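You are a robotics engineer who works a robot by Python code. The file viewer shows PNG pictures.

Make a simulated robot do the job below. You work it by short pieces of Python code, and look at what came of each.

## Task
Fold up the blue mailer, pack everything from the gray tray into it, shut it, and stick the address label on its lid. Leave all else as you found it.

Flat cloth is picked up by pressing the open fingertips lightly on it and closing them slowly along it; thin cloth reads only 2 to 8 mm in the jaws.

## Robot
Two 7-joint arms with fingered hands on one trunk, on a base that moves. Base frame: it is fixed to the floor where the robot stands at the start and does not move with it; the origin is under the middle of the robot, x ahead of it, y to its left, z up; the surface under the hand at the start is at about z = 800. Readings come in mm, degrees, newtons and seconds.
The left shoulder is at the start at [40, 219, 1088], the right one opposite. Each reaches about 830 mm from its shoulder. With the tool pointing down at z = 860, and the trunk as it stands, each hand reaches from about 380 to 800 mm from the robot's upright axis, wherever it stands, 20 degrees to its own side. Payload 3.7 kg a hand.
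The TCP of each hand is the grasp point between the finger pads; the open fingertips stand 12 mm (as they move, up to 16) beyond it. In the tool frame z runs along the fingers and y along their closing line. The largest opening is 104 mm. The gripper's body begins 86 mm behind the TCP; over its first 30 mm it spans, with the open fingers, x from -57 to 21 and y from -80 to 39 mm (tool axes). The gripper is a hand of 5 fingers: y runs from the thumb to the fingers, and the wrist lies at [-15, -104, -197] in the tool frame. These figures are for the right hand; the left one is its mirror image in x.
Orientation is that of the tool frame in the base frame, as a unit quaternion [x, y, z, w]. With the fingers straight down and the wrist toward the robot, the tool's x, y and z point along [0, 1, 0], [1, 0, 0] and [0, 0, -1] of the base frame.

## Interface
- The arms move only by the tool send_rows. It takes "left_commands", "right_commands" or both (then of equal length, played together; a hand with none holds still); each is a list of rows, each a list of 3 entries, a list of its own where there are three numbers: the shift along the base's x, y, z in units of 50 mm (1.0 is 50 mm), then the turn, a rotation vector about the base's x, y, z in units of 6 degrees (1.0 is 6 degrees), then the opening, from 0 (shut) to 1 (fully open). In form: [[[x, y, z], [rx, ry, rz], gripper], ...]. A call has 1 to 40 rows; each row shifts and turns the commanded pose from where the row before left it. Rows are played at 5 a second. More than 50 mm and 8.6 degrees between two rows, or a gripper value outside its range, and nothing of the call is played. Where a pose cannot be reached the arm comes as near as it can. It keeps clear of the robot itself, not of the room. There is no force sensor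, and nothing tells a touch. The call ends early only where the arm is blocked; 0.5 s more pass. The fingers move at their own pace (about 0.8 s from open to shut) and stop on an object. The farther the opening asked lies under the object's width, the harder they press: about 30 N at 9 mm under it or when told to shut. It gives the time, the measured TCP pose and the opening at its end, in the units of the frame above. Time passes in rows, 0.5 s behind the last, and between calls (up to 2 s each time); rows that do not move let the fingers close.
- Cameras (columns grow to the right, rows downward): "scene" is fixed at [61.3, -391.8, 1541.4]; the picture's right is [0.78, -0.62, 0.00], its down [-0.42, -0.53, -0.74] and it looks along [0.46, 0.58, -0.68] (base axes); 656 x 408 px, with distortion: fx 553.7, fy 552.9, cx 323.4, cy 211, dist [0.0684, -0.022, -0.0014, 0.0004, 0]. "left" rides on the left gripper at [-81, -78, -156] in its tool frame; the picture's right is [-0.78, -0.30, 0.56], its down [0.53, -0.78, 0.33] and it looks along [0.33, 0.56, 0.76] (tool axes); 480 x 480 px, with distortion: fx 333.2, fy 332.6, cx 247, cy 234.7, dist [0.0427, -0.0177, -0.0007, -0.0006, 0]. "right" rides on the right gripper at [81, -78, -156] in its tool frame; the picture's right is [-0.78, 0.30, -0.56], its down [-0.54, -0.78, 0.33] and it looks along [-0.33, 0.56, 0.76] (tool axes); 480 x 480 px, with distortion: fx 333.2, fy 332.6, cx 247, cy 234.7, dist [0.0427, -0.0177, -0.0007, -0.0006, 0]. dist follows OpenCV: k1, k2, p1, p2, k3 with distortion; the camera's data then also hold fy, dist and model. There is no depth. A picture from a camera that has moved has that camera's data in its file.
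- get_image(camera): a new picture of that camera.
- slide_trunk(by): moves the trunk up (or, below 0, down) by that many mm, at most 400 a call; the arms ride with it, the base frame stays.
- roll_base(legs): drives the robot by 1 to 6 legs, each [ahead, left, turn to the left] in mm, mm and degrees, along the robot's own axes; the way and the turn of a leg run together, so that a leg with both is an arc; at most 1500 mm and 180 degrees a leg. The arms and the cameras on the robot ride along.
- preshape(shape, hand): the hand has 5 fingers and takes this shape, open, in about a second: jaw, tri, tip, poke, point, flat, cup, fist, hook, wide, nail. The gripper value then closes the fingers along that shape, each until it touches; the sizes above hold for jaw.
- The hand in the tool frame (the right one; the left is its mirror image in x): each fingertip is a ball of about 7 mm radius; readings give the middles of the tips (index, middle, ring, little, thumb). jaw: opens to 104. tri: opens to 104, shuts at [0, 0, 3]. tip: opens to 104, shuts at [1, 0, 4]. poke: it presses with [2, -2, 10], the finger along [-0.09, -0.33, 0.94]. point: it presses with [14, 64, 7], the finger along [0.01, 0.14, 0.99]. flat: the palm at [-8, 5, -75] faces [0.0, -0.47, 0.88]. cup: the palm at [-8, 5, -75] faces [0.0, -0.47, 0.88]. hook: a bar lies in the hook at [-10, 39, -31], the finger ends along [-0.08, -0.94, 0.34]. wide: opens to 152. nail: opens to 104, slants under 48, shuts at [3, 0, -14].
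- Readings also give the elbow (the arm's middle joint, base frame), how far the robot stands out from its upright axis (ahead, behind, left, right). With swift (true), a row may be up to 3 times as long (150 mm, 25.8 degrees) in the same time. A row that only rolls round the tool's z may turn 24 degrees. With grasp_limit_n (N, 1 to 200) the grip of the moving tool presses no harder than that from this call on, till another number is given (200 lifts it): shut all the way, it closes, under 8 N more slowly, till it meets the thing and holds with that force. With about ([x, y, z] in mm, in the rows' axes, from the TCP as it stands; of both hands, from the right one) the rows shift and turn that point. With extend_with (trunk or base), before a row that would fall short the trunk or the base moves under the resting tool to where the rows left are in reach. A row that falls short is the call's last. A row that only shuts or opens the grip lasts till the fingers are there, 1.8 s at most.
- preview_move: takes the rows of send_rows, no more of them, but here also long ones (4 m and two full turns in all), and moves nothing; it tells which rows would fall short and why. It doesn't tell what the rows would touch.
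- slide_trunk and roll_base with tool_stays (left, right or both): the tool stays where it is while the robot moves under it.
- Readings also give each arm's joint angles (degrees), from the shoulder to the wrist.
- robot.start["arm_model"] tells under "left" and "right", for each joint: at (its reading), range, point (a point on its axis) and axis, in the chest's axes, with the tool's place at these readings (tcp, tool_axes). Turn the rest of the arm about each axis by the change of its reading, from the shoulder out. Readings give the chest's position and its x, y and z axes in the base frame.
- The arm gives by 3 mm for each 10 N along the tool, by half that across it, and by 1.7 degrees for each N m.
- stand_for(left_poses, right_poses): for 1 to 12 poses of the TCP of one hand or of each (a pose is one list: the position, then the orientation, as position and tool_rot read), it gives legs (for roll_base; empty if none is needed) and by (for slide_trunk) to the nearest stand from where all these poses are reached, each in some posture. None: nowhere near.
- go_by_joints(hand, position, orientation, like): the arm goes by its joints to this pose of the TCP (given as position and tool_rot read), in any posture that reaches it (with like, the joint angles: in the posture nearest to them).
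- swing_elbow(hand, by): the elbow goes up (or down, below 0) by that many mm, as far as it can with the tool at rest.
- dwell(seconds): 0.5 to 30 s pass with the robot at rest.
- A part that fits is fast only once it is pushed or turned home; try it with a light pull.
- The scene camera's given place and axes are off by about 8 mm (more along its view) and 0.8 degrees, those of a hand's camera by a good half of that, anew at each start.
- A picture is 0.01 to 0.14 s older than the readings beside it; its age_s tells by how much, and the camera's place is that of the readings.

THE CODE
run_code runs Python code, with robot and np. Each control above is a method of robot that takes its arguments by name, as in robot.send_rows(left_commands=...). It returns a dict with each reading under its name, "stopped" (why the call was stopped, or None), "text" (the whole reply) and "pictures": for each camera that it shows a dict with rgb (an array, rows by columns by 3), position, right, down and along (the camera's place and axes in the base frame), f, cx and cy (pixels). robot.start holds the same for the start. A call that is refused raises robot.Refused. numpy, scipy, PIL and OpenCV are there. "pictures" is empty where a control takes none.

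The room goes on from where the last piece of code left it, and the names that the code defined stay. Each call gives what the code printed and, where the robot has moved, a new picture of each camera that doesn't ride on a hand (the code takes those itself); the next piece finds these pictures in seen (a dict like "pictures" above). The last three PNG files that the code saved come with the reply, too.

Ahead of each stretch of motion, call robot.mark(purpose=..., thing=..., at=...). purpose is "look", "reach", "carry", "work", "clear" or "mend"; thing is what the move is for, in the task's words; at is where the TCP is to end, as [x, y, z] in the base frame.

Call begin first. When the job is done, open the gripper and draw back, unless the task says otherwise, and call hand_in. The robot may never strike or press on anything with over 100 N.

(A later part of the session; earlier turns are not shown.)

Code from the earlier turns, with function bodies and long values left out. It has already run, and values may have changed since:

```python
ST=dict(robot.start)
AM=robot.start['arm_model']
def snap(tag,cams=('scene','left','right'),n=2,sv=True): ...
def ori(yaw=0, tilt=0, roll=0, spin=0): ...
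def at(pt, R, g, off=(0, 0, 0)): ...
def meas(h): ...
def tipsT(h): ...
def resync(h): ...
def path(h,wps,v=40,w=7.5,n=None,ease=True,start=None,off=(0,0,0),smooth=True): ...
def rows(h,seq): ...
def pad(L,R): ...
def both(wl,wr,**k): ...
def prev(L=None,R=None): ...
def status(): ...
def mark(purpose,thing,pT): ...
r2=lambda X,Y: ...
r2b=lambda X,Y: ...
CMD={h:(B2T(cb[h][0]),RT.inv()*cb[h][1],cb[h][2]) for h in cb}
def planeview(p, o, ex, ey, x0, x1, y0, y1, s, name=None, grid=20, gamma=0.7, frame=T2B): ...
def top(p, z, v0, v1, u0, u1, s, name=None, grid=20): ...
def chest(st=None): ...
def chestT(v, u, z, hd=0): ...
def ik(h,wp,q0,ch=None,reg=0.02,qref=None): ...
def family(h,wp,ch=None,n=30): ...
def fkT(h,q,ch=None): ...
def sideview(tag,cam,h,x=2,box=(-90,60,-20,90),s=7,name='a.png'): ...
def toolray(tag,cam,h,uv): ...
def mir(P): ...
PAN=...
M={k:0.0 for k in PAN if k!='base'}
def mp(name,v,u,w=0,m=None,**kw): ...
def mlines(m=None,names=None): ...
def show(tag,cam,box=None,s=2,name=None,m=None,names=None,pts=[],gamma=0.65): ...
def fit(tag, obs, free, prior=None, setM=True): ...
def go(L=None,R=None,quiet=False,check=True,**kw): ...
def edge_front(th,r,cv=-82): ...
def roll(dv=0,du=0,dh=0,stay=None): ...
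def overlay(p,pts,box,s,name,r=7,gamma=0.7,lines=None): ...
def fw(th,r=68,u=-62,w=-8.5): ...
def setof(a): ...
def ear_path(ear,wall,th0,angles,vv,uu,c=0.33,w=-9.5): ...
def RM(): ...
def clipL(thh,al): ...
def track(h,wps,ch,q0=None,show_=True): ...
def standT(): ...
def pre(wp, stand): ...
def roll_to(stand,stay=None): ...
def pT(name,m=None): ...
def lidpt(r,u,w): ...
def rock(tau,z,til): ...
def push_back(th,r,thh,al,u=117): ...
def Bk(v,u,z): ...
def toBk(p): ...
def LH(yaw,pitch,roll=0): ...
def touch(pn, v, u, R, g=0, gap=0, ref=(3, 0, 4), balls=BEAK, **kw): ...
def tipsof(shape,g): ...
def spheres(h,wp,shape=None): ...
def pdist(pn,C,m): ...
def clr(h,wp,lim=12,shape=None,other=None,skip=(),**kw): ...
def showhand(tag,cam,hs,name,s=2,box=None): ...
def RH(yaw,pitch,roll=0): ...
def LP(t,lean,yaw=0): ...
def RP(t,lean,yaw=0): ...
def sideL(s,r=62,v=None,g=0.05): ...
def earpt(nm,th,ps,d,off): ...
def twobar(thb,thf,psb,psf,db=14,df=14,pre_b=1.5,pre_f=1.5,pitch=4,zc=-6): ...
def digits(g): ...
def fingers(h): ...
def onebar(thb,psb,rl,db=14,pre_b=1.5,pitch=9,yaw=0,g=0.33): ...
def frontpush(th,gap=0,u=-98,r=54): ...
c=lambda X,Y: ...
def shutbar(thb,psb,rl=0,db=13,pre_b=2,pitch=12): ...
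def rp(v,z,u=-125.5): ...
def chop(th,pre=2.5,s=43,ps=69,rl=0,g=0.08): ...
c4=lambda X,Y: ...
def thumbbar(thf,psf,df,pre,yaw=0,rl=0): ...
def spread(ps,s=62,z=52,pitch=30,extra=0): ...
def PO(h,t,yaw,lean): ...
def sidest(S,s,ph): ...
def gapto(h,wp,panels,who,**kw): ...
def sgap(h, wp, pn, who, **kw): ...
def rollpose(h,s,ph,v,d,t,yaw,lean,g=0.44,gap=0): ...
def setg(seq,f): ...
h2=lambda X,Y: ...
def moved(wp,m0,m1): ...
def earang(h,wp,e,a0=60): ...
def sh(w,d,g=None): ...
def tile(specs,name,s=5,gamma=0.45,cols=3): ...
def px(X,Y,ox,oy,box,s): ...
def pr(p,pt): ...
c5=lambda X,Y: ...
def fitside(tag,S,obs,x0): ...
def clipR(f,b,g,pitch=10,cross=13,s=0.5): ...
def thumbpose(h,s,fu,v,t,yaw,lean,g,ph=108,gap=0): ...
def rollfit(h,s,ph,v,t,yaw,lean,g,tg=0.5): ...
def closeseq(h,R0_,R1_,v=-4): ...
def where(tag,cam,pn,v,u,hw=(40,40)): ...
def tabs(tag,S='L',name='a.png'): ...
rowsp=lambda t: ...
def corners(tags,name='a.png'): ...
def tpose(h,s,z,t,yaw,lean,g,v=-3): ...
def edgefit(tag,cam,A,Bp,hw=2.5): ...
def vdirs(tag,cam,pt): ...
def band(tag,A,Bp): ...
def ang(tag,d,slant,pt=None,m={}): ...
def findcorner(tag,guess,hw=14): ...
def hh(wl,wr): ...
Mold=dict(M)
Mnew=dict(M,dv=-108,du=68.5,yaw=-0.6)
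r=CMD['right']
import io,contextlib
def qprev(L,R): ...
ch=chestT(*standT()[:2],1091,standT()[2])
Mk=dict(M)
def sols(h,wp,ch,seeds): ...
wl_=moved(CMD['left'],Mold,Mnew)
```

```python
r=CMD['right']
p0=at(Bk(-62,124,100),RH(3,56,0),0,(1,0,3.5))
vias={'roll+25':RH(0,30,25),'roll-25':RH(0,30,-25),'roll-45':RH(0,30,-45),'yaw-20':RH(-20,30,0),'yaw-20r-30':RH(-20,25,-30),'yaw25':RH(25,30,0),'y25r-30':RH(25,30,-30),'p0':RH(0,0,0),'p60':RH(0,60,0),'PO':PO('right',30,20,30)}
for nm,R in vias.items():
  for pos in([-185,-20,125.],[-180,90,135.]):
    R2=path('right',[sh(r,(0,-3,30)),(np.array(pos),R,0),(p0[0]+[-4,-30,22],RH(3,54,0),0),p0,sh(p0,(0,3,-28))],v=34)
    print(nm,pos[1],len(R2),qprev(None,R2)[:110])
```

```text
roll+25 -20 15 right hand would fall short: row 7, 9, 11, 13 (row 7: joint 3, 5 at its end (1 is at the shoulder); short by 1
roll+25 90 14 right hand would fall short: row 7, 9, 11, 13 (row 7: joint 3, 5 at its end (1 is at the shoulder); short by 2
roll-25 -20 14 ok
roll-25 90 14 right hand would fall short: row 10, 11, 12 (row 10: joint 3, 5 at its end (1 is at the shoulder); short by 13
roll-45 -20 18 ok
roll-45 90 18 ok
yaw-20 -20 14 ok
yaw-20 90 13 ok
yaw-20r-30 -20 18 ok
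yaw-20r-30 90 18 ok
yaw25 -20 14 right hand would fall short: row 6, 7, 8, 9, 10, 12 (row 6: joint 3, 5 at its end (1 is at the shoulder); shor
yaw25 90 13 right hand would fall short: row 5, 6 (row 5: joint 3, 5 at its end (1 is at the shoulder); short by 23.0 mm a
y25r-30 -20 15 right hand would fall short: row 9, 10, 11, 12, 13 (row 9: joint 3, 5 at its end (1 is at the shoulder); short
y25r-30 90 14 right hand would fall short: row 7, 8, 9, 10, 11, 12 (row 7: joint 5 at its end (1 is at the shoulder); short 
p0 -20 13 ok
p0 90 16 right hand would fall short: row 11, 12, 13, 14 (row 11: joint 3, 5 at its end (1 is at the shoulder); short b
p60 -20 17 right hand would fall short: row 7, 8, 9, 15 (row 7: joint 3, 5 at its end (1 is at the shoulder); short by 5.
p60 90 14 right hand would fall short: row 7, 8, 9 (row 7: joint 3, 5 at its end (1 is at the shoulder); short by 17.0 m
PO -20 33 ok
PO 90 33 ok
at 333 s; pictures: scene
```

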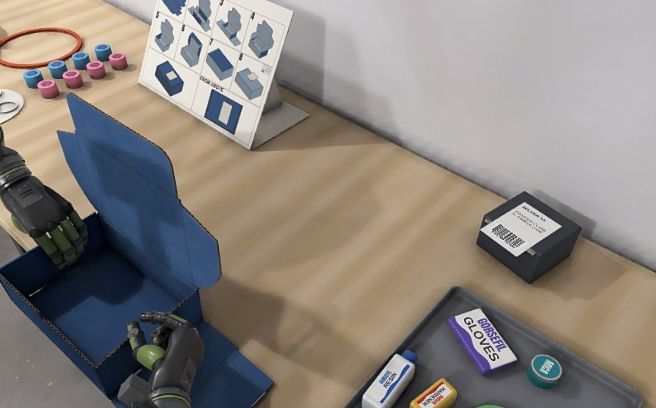

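```python
r=CMD['right']; wl=moved(CMD['left'],Mold,Mnew)
R2=path('right',[sh(r,(0,-3,30),0),(np.array([-184,0,128.]),RH(-20,28,0),0),(p0[0]+[-4,-34,24],RH(0,52,0),0),p0],v=32)
L2=path('left',[wl],v=16); L2=[CMD['left']]*2+L2; L2+=[wl]*(len(R2)-len(L2))
for a_,b_ in zip(L2,R2):
    M.update(dv=Mold['dv']+a_[0][0]-CMD['left'][0][0]); print(np.round(b_[0]),clr('right',b_,lim=10,other=a_),hh(a_,b_)[0])
M.update(Mnew); M.update(sL=90,tL=73,iL=107)
mark('reach','top of the left side wall of the blue mailer',p0[0])
ok=go(L2,R2,grasp_limit_n=200)
snap('94',sv=False,n=3)
show('94','scene',(0,100,400,408),3,'scene.png'); show('94','left'); show('94','right')
```

```text
[-183.  -46.   89.] eFR:th5 9, eBR:ring2 10 207
[-183.  -47.  106.]  207
[-183.  -40.  116.]  199
[-184.  -26.  124.]  185
[-184.  -10.  127.]  169
[-184.    9.  128.]  154
[-183.   34.  128.]  133
[-181.   65.  128.]  107
[-178.   99.  127.]  77
[-175.  131.  127.]  50
[-173.  159.  126.] HAND:idx6-idx0 32 32
[-170.  180.  112.] HAND:idx5-idx0 20 20
[-169.  190.  102.] HAND:idx4-idx0 15 15
t 337.0 stopped None base [-353.3, 118.7, 11.7] chest z 1087.4
left T [-108.9  198.    31.9] dev [0.5 1.  0.9] rot [ 0.1  0.1 -0.2] w 11.4 q [92, 35, -112, 56, -26, 65, 88]
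    idx [-115.6  185.7   30.8] mid [-96.7 185.3  32.1] thumb [-110.1  204.1   30. ] tool [-6.6, 11.9, 3.3] [-1.2, -6.3, 0.7]
right T [-167.7  188.8  100.4] dev [ 1.2 -1.5 -1.9] rot [-0.   0.1 -0.1] w 1.7 q [90, 7, -95, 92, 46, -58, 115]
    idx [-183.8  191.9  107.5] mid [-169.2  150.3  140.8] thumb [-156.3  180.8  102.6] tool [5.6, -16.3, -4.7] [-4.8, 11.8, -5.9]
at 337 s; pictures: scene, scene.png, left.png, right.png
```

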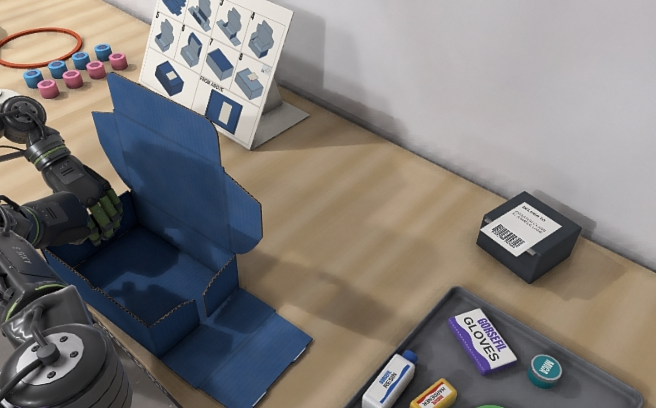

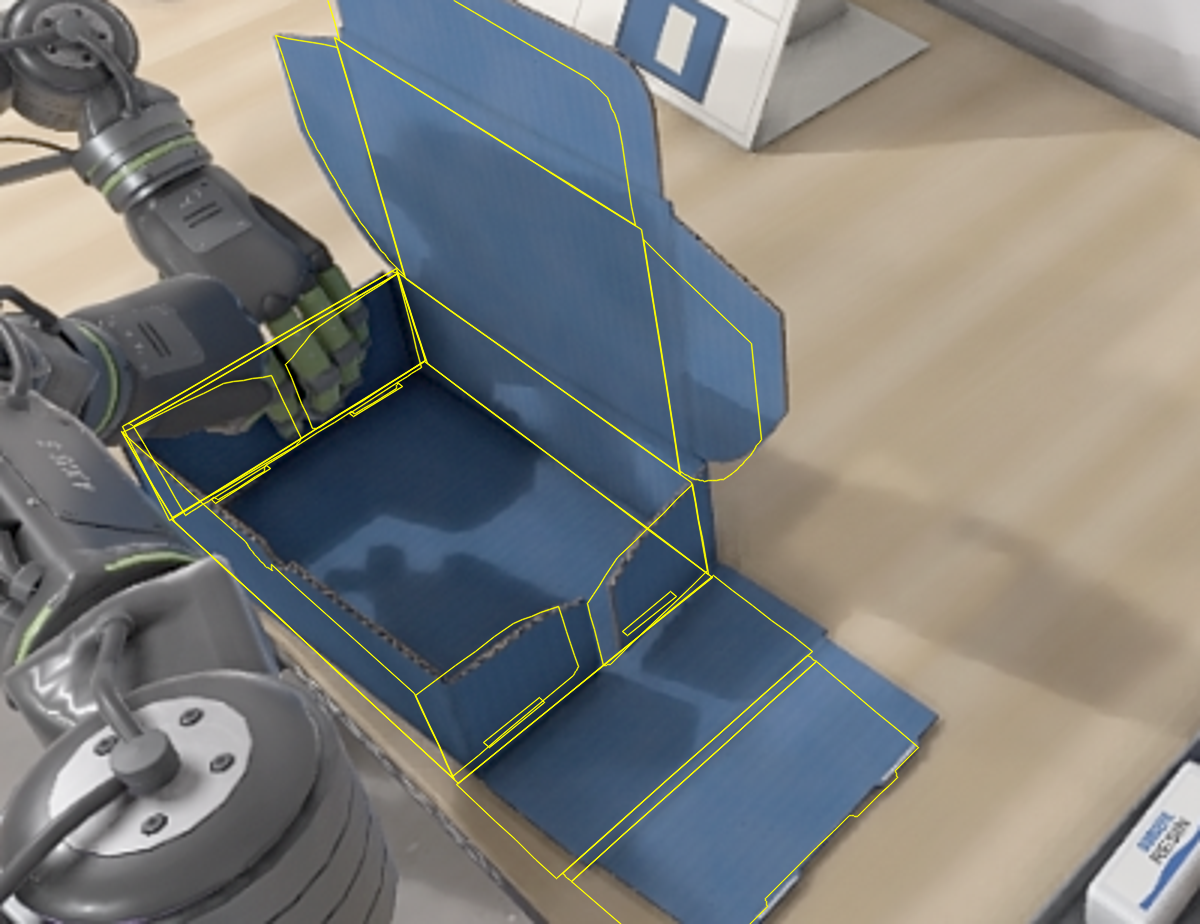

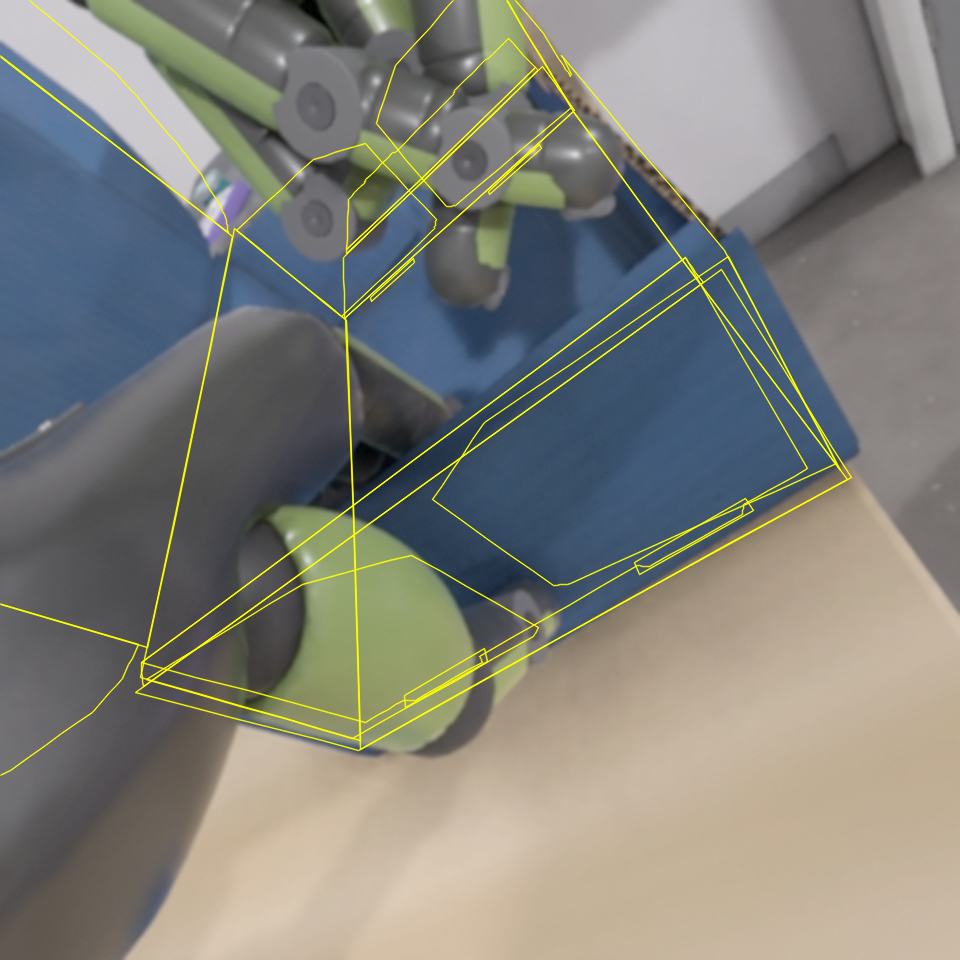

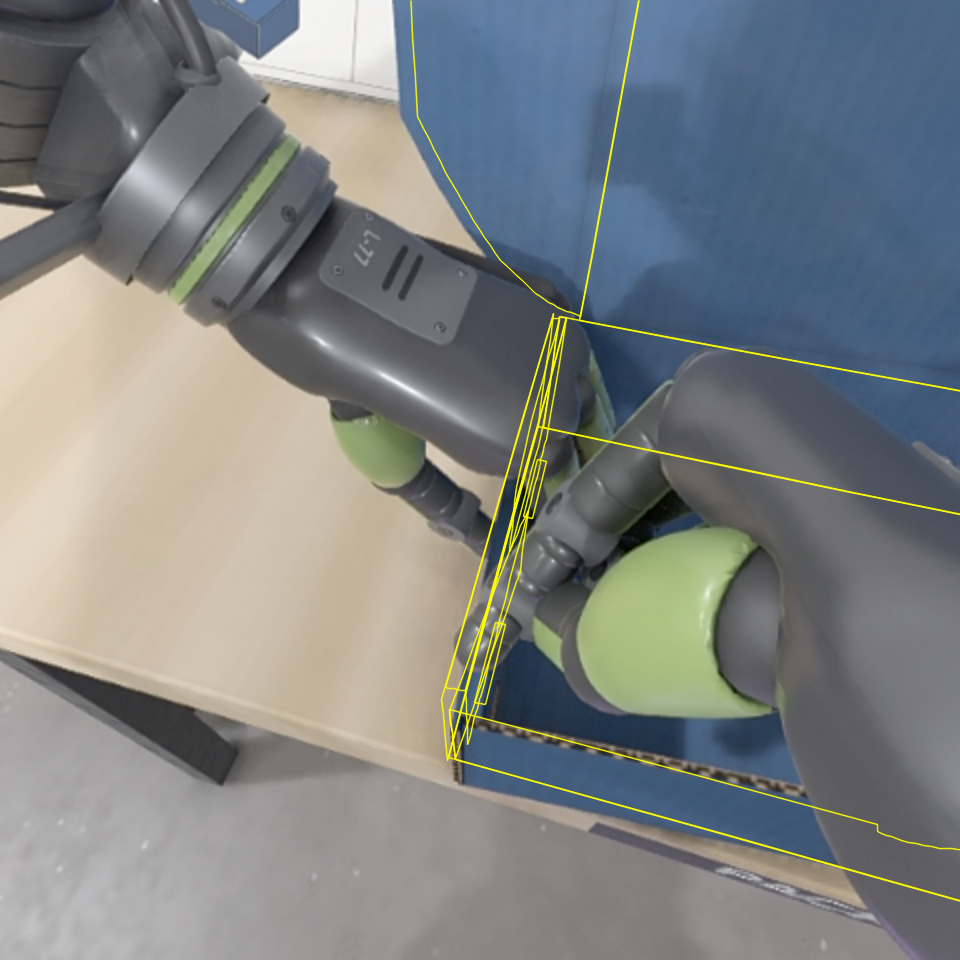

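```python
import inspect
snap('95',sv=True)
status()
print(M)
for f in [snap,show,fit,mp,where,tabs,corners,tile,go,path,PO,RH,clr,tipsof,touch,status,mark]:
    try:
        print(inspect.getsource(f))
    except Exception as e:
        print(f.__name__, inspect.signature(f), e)
```

```text
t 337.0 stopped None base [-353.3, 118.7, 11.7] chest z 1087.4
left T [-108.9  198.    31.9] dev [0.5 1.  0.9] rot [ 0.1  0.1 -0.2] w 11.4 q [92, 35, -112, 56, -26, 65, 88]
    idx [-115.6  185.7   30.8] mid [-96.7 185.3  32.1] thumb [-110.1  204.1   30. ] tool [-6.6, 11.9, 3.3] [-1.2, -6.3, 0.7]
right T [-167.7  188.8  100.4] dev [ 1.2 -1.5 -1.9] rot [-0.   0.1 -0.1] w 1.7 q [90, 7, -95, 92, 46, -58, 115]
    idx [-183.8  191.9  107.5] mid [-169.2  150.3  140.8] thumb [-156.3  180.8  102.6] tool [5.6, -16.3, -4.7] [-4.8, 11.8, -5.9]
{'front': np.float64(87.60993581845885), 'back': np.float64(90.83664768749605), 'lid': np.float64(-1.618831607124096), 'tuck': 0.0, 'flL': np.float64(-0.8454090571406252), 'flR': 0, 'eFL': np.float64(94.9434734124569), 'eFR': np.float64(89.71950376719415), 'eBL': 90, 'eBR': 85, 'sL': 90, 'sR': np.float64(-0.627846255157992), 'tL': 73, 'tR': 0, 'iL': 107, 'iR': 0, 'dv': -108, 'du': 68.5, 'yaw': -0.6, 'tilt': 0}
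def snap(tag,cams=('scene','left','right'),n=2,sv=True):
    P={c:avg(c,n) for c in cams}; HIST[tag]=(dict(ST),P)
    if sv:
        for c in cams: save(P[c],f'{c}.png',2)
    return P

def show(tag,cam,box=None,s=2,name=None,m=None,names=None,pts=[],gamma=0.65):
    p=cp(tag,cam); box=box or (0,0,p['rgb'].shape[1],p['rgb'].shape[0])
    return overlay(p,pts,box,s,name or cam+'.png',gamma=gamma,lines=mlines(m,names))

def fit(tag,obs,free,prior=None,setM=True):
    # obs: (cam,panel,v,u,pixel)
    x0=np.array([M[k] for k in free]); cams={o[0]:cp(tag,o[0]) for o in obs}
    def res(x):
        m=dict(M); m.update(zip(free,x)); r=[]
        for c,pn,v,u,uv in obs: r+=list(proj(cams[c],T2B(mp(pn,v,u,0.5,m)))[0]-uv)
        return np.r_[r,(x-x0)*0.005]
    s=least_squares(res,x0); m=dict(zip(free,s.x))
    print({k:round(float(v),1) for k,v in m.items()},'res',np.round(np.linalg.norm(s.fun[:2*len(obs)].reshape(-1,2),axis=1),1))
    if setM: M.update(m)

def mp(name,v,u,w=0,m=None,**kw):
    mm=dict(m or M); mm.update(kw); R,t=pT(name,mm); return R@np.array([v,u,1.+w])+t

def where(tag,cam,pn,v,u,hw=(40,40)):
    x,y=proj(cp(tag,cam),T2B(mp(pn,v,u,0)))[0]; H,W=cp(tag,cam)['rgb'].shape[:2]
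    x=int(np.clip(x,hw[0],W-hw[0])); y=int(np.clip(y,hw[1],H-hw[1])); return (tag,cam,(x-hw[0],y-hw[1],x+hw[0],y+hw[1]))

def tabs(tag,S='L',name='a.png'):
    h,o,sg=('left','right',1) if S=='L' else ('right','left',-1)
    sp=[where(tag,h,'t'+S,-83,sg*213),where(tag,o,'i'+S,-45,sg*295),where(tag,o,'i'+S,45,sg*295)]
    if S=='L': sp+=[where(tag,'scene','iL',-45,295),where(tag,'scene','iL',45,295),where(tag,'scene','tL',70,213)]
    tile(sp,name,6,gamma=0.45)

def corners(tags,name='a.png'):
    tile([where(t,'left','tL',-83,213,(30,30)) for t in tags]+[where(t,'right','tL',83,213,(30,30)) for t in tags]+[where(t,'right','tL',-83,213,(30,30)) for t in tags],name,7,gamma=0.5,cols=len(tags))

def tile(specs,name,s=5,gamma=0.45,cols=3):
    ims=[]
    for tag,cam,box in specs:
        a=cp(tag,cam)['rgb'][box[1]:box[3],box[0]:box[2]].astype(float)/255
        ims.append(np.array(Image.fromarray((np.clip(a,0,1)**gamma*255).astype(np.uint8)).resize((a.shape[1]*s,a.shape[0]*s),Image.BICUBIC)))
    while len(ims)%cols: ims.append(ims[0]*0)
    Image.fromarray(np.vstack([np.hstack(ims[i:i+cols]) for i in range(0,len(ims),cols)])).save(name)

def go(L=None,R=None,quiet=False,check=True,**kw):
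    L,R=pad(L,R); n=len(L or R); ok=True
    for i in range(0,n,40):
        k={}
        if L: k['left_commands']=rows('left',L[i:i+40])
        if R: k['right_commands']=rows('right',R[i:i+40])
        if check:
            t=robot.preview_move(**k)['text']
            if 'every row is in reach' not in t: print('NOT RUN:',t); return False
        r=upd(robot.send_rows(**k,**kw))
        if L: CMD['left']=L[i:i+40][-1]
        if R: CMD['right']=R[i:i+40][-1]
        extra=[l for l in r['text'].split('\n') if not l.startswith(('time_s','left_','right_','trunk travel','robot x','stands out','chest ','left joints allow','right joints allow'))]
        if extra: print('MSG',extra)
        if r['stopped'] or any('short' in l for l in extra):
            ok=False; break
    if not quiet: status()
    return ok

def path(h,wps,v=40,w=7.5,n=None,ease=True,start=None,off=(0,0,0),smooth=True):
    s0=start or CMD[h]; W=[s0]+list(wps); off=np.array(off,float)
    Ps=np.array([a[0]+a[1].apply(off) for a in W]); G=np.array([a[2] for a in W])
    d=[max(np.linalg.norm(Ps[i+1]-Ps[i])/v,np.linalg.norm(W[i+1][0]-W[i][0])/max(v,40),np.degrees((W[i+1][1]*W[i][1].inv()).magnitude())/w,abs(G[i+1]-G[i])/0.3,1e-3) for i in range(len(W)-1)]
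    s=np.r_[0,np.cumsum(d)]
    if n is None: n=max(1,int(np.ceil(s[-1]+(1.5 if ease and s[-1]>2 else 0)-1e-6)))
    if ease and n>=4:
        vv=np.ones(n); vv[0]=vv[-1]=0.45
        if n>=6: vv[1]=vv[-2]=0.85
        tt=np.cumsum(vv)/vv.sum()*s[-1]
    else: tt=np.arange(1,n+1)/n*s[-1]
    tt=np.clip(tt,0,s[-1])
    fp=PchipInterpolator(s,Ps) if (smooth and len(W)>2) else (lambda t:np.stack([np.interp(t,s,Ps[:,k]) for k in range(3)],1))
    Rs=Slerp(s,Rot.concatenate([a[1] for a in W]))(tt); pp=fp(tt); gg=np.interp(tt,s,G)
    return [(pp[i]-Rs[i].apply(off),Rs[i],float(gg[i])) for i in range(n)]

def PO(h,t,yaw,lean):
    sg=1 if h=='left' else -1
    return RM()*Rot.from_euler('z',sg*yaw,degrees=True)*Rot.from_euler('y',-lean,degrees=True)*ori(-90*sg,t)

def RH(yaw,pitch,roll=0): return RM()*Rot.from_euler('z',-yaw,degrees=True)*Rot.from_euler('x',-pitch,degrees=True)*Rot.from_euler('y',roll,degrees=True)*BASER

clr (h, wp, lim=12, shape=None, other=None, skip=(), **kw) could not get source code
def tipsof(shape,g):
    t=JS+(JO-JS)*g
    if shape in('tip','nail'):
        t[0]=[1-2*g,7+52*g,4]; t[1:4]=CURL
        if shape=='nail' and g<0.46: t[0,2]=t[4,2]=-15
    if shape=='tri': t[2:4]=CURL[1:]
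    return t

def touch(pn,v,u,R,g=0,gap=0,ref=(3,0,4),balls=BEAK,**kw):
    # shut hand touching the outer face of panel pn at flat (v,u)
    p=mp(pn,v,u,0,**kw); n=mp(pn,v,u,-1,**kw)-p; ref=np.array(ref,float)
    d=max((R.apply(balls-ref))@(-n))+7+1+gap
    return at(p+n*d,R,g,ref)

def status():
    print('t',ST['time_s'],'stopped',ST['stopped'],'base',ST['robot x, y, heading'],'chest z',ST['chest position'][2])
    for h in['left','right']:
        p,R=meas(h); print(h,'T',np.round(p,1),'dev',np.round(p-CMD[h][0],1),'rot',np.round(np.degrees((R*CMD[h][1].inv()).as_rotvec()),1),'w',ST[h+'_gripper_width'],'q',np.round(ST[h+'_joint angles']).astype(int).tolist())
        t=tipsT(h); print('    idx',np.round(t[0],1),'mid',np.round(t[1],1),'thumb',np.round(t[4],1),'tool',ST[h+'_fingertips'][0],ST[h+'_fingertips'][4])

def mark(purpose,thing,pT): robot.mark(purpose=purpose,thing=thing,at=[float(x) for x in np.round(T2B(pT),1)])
at 337 s; pictures: scene.png, left.png, right.png
```

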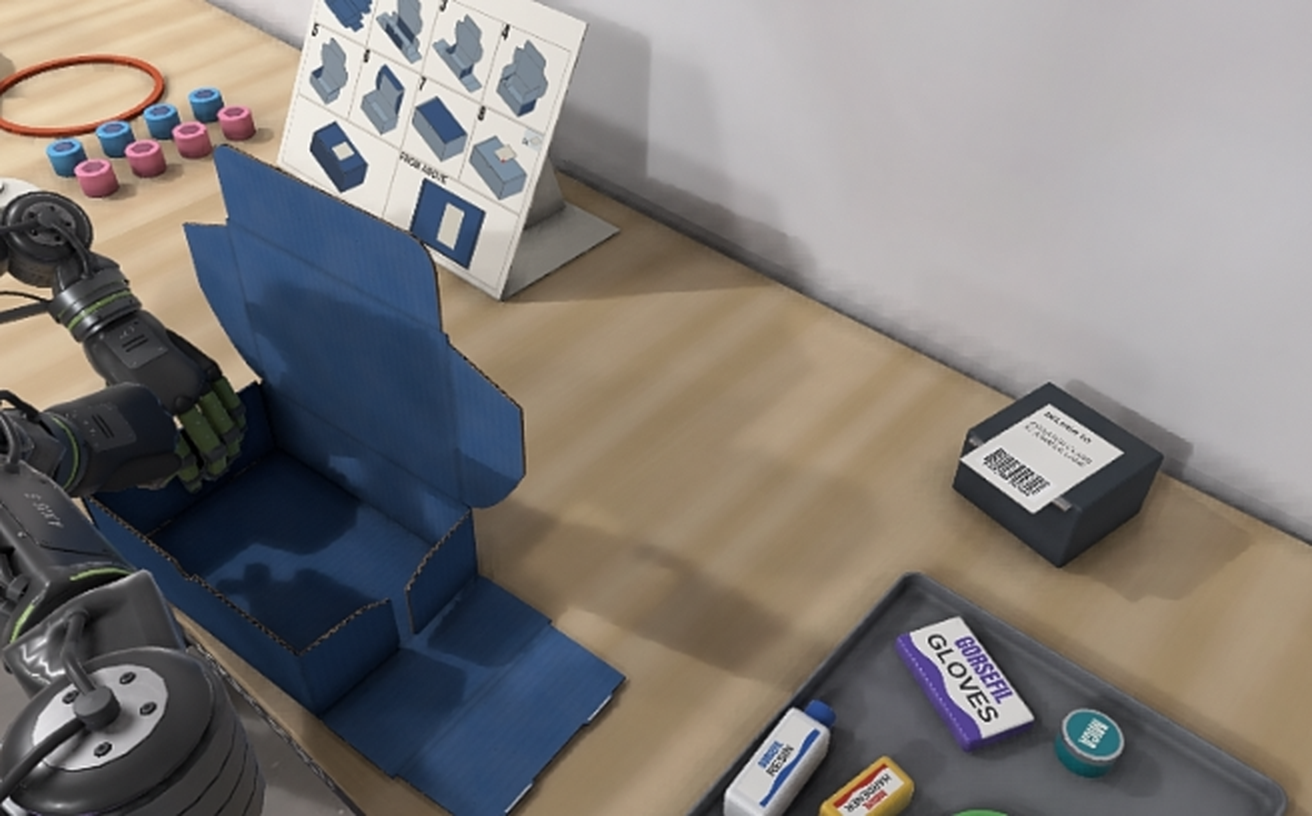

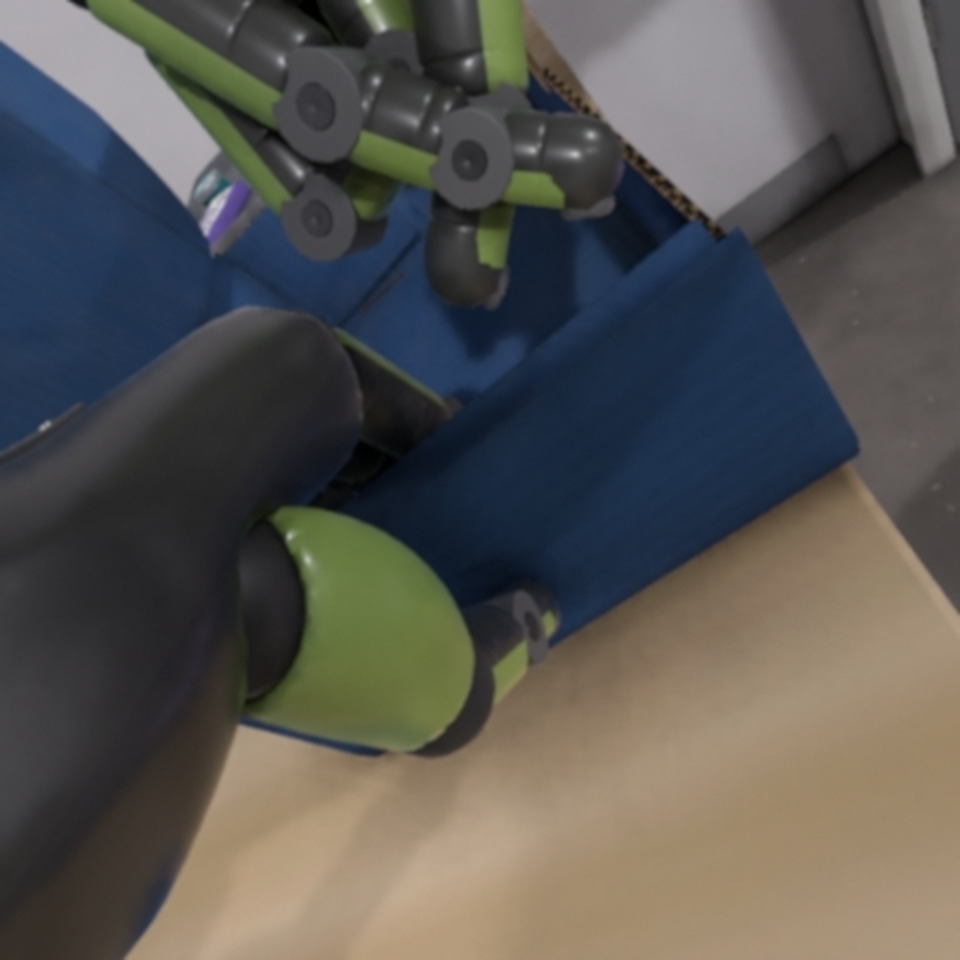

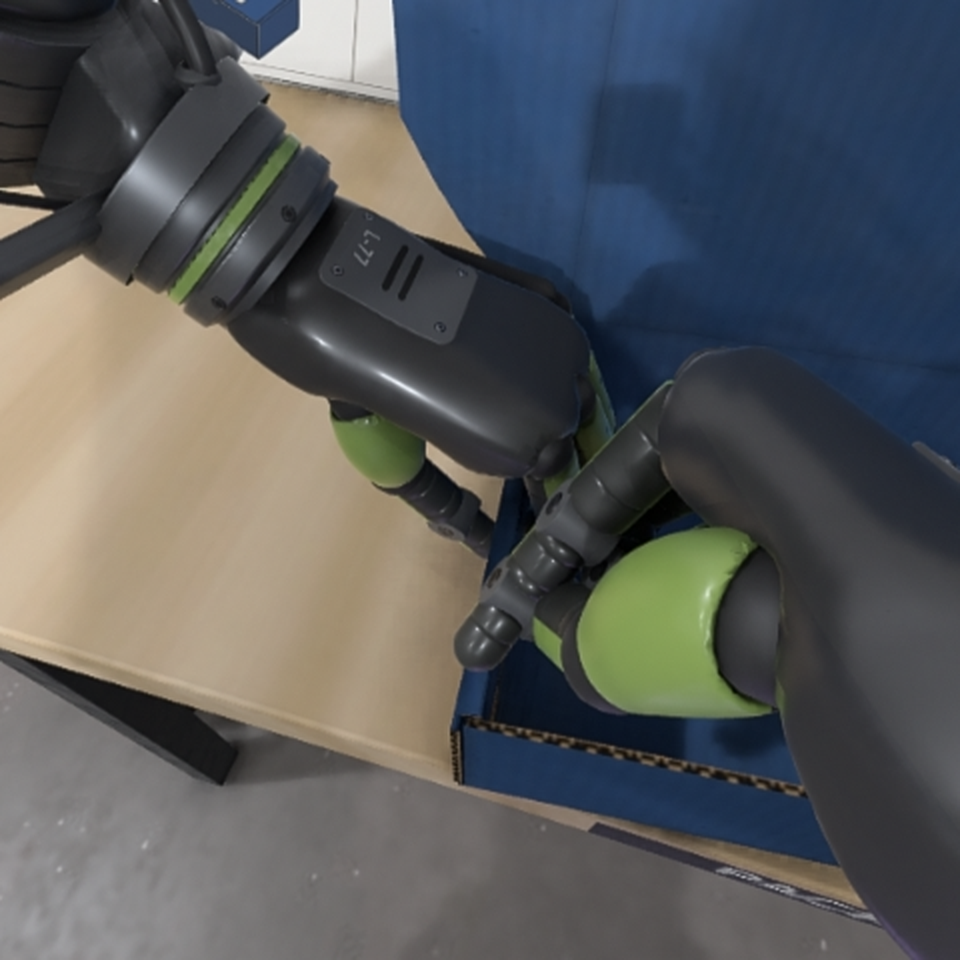

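```python
print(PAN.keys())
for k,v in PAN.items(): print(k,v)
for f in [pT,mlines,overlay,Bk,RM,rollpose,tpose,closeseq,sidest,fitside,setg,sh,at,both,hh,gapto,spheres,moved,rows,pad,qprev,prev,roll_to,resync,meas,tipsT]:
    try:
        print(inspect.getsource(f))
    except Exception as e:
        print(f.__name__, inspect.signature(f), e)
show('95','scene',(0,50,400,408),3,'a.png')
show('95','left',None,2,'b.png')
show('95','right',None,2,'c.png')
```

```text
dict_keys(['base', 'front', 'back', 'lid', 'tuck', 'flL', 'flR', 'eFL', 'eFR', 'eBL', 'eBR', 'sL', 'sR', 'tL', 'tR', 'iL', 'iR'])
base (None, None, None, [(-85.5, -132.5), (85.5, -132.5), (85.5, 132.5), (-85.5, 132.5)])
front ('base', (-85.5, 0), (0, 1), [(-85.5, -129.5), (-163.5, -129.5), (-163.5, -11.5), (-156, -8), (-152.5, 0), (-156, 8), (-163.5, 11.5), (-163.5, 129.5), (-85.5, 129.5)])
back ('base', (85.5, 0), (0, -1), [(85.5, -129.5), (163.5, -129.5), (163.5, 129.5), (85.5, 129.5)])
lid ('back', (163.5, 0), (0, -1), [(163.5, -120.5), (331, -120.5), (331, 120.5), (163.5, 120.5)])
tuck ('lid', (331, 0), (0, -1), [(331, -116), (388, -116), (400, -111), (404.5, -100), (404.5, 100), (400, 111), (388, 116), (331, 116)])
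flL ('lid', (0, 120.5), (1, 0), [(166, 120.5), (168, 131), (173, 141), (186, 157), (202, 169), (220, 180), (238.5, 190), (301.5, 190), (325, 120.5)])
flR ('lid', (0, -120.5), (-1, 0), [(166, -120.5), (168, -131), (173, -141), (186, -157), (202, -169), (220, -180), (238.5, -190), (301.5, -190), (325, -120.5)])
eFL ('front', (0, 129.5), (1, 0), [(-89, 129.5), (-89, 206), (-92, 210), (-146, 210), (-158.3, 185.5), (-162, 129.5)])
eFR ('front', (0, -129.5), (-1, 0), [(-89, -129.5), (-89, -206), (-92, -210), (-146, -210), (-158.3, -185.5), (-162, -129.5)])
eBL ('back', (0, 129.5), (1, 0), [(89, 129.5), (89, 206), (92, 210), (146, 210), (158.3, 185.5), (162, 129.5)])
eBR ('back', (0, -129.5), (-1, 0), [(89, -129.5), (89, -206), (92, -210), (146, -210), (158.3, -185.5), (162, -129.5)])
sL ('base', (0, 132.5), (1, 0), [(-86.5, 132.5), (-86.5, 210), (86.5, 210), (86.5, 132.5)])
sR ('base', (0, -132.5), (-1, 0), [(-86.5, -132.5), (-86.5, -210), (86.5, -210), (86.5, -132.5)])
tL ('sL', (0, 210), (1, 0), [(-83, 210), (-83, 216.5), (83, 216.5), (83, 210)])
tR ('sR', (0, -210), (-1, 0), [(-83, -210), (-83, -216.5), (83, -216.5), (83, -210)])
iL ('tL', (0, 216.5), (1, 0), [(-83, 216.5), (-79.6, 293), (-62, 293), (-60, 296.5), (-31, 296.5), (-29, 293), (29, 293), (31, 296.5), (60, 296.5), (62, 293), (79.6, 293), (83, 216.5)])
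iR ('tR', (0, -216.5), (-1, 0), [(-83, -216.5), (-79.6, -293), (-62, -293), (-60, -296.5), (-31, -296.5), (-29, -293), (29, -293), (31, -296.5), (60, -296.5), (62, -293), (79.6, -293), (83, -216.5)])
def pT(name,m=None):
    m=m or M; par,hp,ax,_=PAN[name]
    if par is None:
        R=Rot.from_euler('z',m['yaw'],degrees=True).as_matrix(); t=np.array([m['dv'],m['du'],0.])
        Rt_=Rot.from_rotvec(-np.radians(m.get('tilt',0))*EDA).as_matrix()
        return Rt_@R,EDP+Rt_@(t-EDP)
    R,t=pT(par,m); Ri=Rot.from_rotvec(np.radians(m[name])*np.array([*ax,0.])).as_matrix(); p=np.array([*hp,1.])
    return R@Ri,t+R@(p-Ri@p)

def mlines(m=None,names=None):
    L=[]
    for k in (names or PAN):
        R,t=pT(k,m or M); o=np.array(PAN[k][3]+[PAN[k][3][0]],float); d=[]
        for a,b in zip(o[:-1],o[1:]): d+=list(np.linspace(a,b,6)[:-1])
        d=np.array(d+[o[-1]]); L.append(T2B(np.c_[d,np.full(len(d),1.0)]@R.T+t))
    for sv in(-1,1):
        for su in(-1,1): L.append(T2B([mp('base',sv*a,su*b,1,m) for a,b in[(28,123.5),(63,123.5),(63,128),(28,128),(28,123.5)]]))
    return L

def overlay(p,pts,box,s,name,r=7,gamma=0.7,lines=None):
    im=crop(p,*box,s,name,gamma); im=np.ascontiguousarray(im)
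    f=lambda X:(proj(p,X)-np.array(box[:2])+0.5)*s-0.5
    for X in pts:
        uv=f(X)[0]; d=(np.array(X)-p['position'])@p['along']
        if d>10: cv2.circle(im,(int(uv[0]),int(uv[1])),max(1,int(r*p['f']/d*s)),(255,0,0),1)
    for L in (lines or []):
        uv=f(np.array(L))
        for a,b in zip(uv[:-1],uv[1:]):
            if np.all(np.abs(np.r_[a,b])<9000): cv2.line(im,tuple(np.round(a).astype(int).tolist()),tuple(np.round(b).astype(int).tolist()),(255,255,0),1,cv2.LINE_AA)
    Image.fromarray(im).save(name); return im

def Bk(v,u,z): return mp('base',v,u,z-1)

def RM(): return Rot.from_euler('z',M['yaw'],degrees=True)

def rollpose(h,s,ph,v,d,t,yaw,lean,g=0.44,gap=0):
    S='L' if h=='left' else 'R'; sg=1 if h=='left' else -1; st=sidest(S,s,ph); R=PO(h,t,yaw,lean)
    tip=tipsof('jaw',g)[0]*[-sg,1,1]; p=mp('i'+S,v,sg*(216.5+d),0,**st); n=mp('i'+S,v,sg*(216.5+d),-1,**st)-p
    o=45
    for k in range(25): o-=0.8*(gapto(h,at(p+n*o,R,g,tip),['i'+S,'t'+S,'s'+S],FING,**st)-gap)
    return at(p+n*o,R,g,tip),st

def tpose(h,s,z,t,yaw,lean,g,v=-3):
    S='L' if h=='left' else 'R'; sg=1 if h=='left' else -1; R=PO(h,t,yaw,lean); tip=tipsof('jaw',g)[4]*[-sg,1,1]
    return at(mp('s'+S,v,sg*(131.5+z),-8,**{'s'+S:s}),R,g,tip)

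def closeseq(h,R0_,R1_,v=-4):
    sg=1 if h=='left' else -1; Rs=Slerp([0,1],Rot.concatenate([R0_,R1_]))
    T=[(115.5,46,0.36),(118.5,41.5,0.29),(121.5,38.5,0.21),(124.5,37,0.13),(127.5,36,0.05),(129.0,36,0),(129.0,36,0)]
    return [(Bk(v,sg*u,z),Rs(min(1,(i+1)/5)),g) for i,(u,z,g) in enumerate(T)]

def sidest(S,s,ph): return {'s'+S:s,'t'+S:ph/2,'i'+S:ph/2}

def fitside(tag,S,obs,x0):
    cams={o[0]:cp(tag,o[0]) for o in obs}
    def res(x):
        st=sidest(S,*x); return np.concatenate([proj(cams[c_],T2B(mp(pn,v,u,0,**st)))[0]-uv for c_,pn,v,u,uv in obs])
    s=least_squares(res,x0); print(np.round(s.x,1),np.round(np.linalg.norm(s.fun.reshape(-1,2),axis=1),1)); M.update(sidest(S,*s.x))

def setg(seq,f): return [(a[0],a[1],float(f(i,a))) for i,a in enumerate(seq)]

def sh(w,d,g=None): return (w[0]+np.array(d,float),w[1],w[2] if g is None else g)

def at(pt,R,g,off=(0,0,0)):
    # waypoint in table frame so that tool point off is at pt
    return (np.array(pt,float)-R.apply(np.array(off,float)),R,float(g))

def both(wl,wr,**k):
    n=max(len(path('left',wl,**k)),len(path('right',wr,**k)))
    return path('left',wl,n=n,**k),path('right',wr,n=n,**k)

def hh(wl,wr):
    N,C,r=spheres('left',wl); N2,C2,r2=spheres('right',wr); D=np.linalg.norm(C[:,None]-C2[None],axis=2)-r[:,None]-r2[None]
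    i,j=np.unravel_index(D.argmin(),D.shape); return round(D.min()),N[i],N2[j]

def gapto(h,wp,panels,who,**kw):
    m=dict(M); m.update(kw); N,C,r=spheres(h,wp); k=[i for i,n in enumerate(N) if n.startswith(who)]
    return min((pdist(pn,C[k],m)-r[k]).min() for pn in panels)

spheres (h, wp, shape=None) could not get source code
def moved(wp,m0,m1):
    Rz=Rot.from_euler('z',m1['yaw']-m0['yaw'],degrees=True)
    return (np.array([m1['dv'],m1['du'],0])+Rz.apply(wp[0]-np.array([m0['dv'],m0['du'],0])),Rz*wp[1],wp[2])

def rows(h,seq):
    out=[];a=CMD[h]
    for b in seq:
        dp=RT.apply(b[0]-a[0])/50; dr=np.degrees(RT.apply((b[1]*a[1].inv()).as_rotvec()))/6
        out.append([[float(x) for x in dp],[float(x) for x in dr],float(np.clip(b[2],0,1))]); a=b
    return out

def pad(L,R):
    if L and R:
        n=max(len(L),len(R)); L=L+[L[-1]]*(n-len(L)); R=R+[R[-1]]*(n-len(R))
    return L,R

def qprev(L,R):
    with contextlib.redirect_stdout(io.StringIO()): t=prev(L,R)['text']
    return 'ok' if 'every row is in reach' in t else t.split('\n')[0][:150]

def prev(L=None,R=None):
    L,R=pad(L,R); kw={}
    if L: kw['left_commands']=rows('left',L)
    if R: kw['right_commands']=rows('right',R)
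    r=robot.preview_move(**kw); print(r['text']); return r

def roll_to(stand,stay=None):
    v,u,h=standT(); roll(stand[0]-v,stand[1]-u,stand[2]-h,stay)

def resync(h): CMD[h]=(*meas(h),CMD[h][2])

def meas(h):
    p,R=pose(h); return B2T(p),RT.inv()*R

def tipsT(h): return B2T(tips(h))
at 337 s; pictures: a.png, b.png, c.png
```

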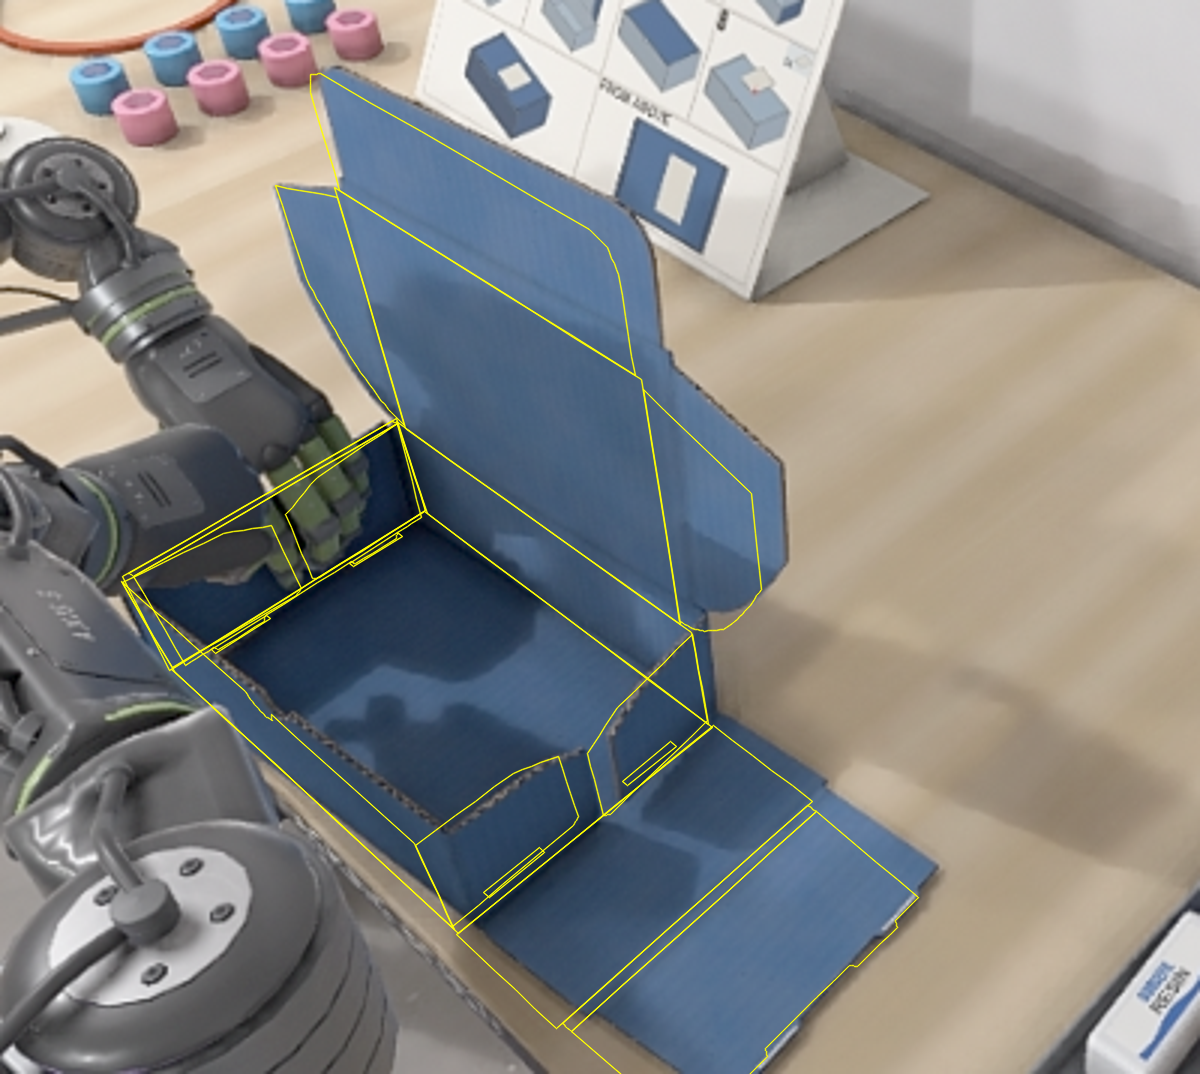

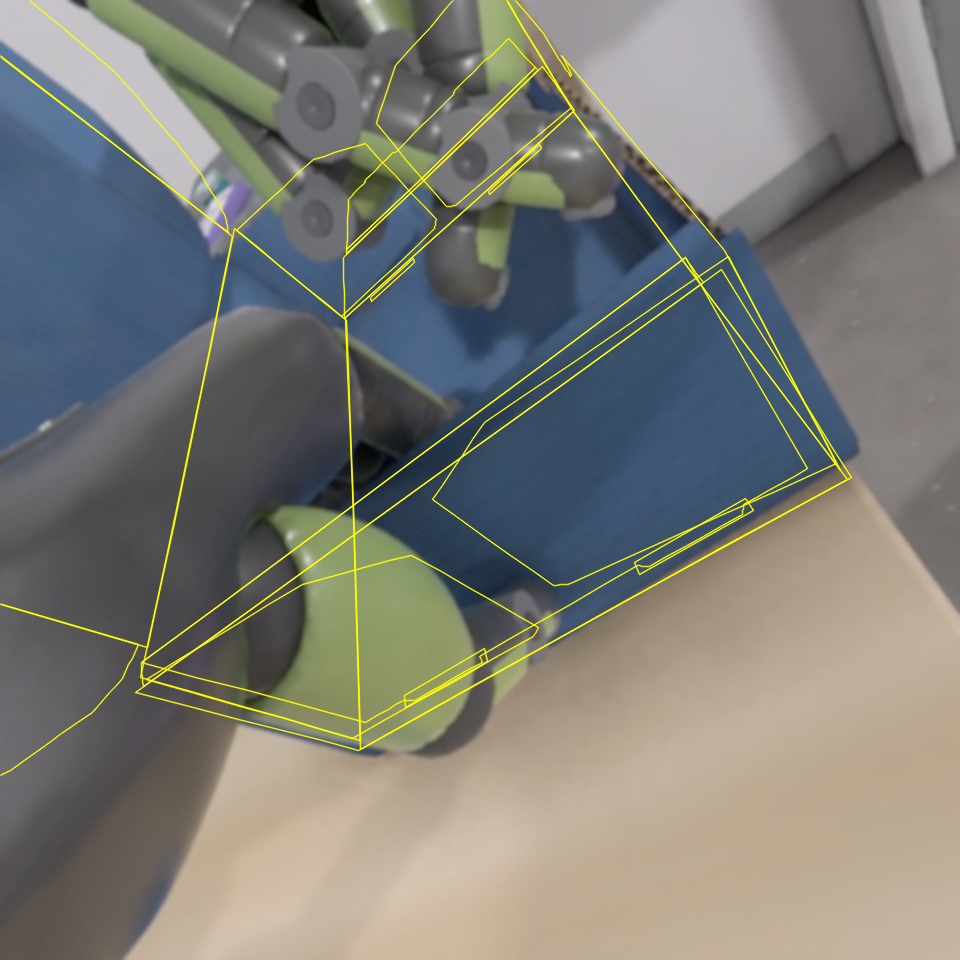

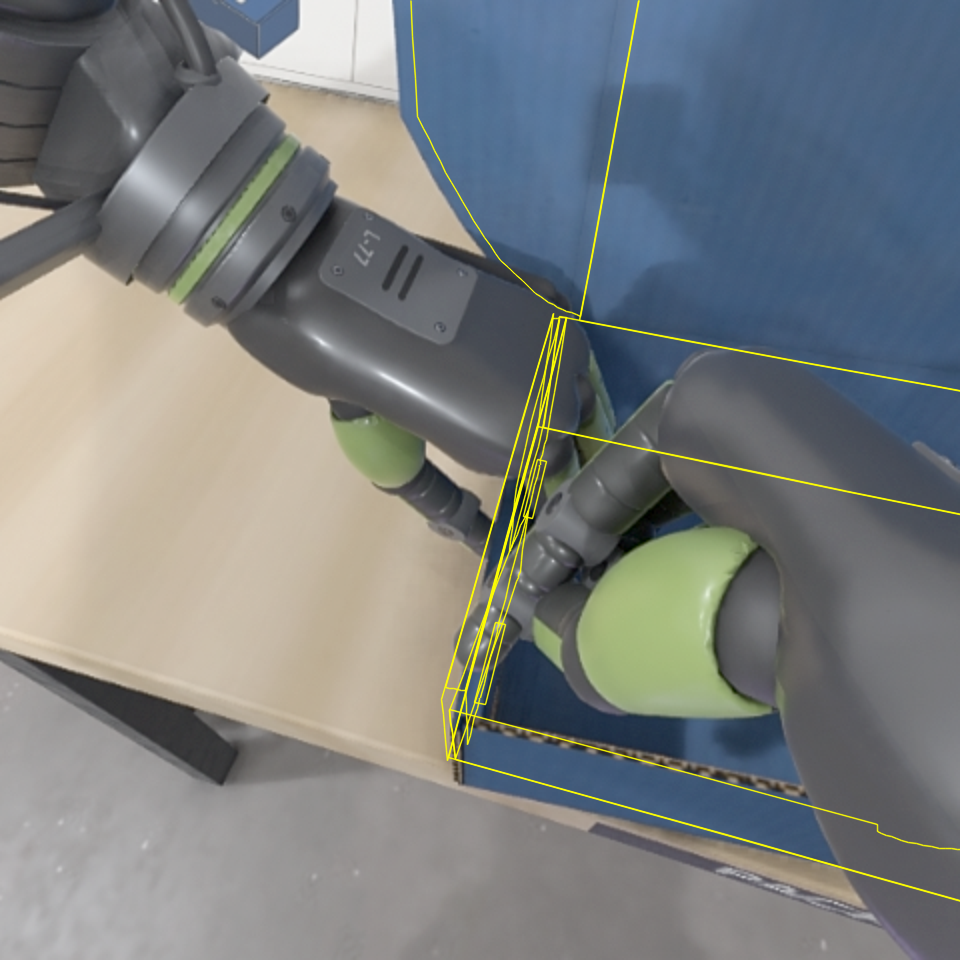

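```python
def c50(X,Y): return np.array([(X+0.5)/3-0.5,(Y+0.5)/3-0.5+50])
obs=[('left','sL',-86.5,132.5,h2(858,450)),('left','sL',-86.5,210,h2(740,231)),('left','sL',86.5,132.5,h2(380,756)),
('right','sL',-86.5,132.5,h2(459,783)),('right','sL',-86.5,210,h2(455,731)),
('scene','iR',79.6,-293,c50(938,866)),('scene','sR',86.5,-210,c50(826,778)),('scene','front',-163.5,-129.5,c50(443,829)),('scene','back',163.5,-129.5,c50(707,612)),('scene','flR',301.5,-190,c50(783,463))]
fit('95',obs,['dv','du','yaw','sL','front','back','lid'])
show('95','scene',(0,50,400,408),3,'a.png')
show('95','left',(200,60,480,340),4,'b.png')
show('95','right',(180,260,380,460),5,'c.png')
```

```text
{'dv': -106.2, 'du': 68.3, 'yaw': 3.0, 'sL': 89.6, 'front': 89.6, 'back': 86.0, 'lid': 0.9} res [3.1 1.3 3.9 0.7 2.7 0.8 0.9 0.8 0.6 1.4]
at 337 s; pictures: a.png, b.png, c.png
```

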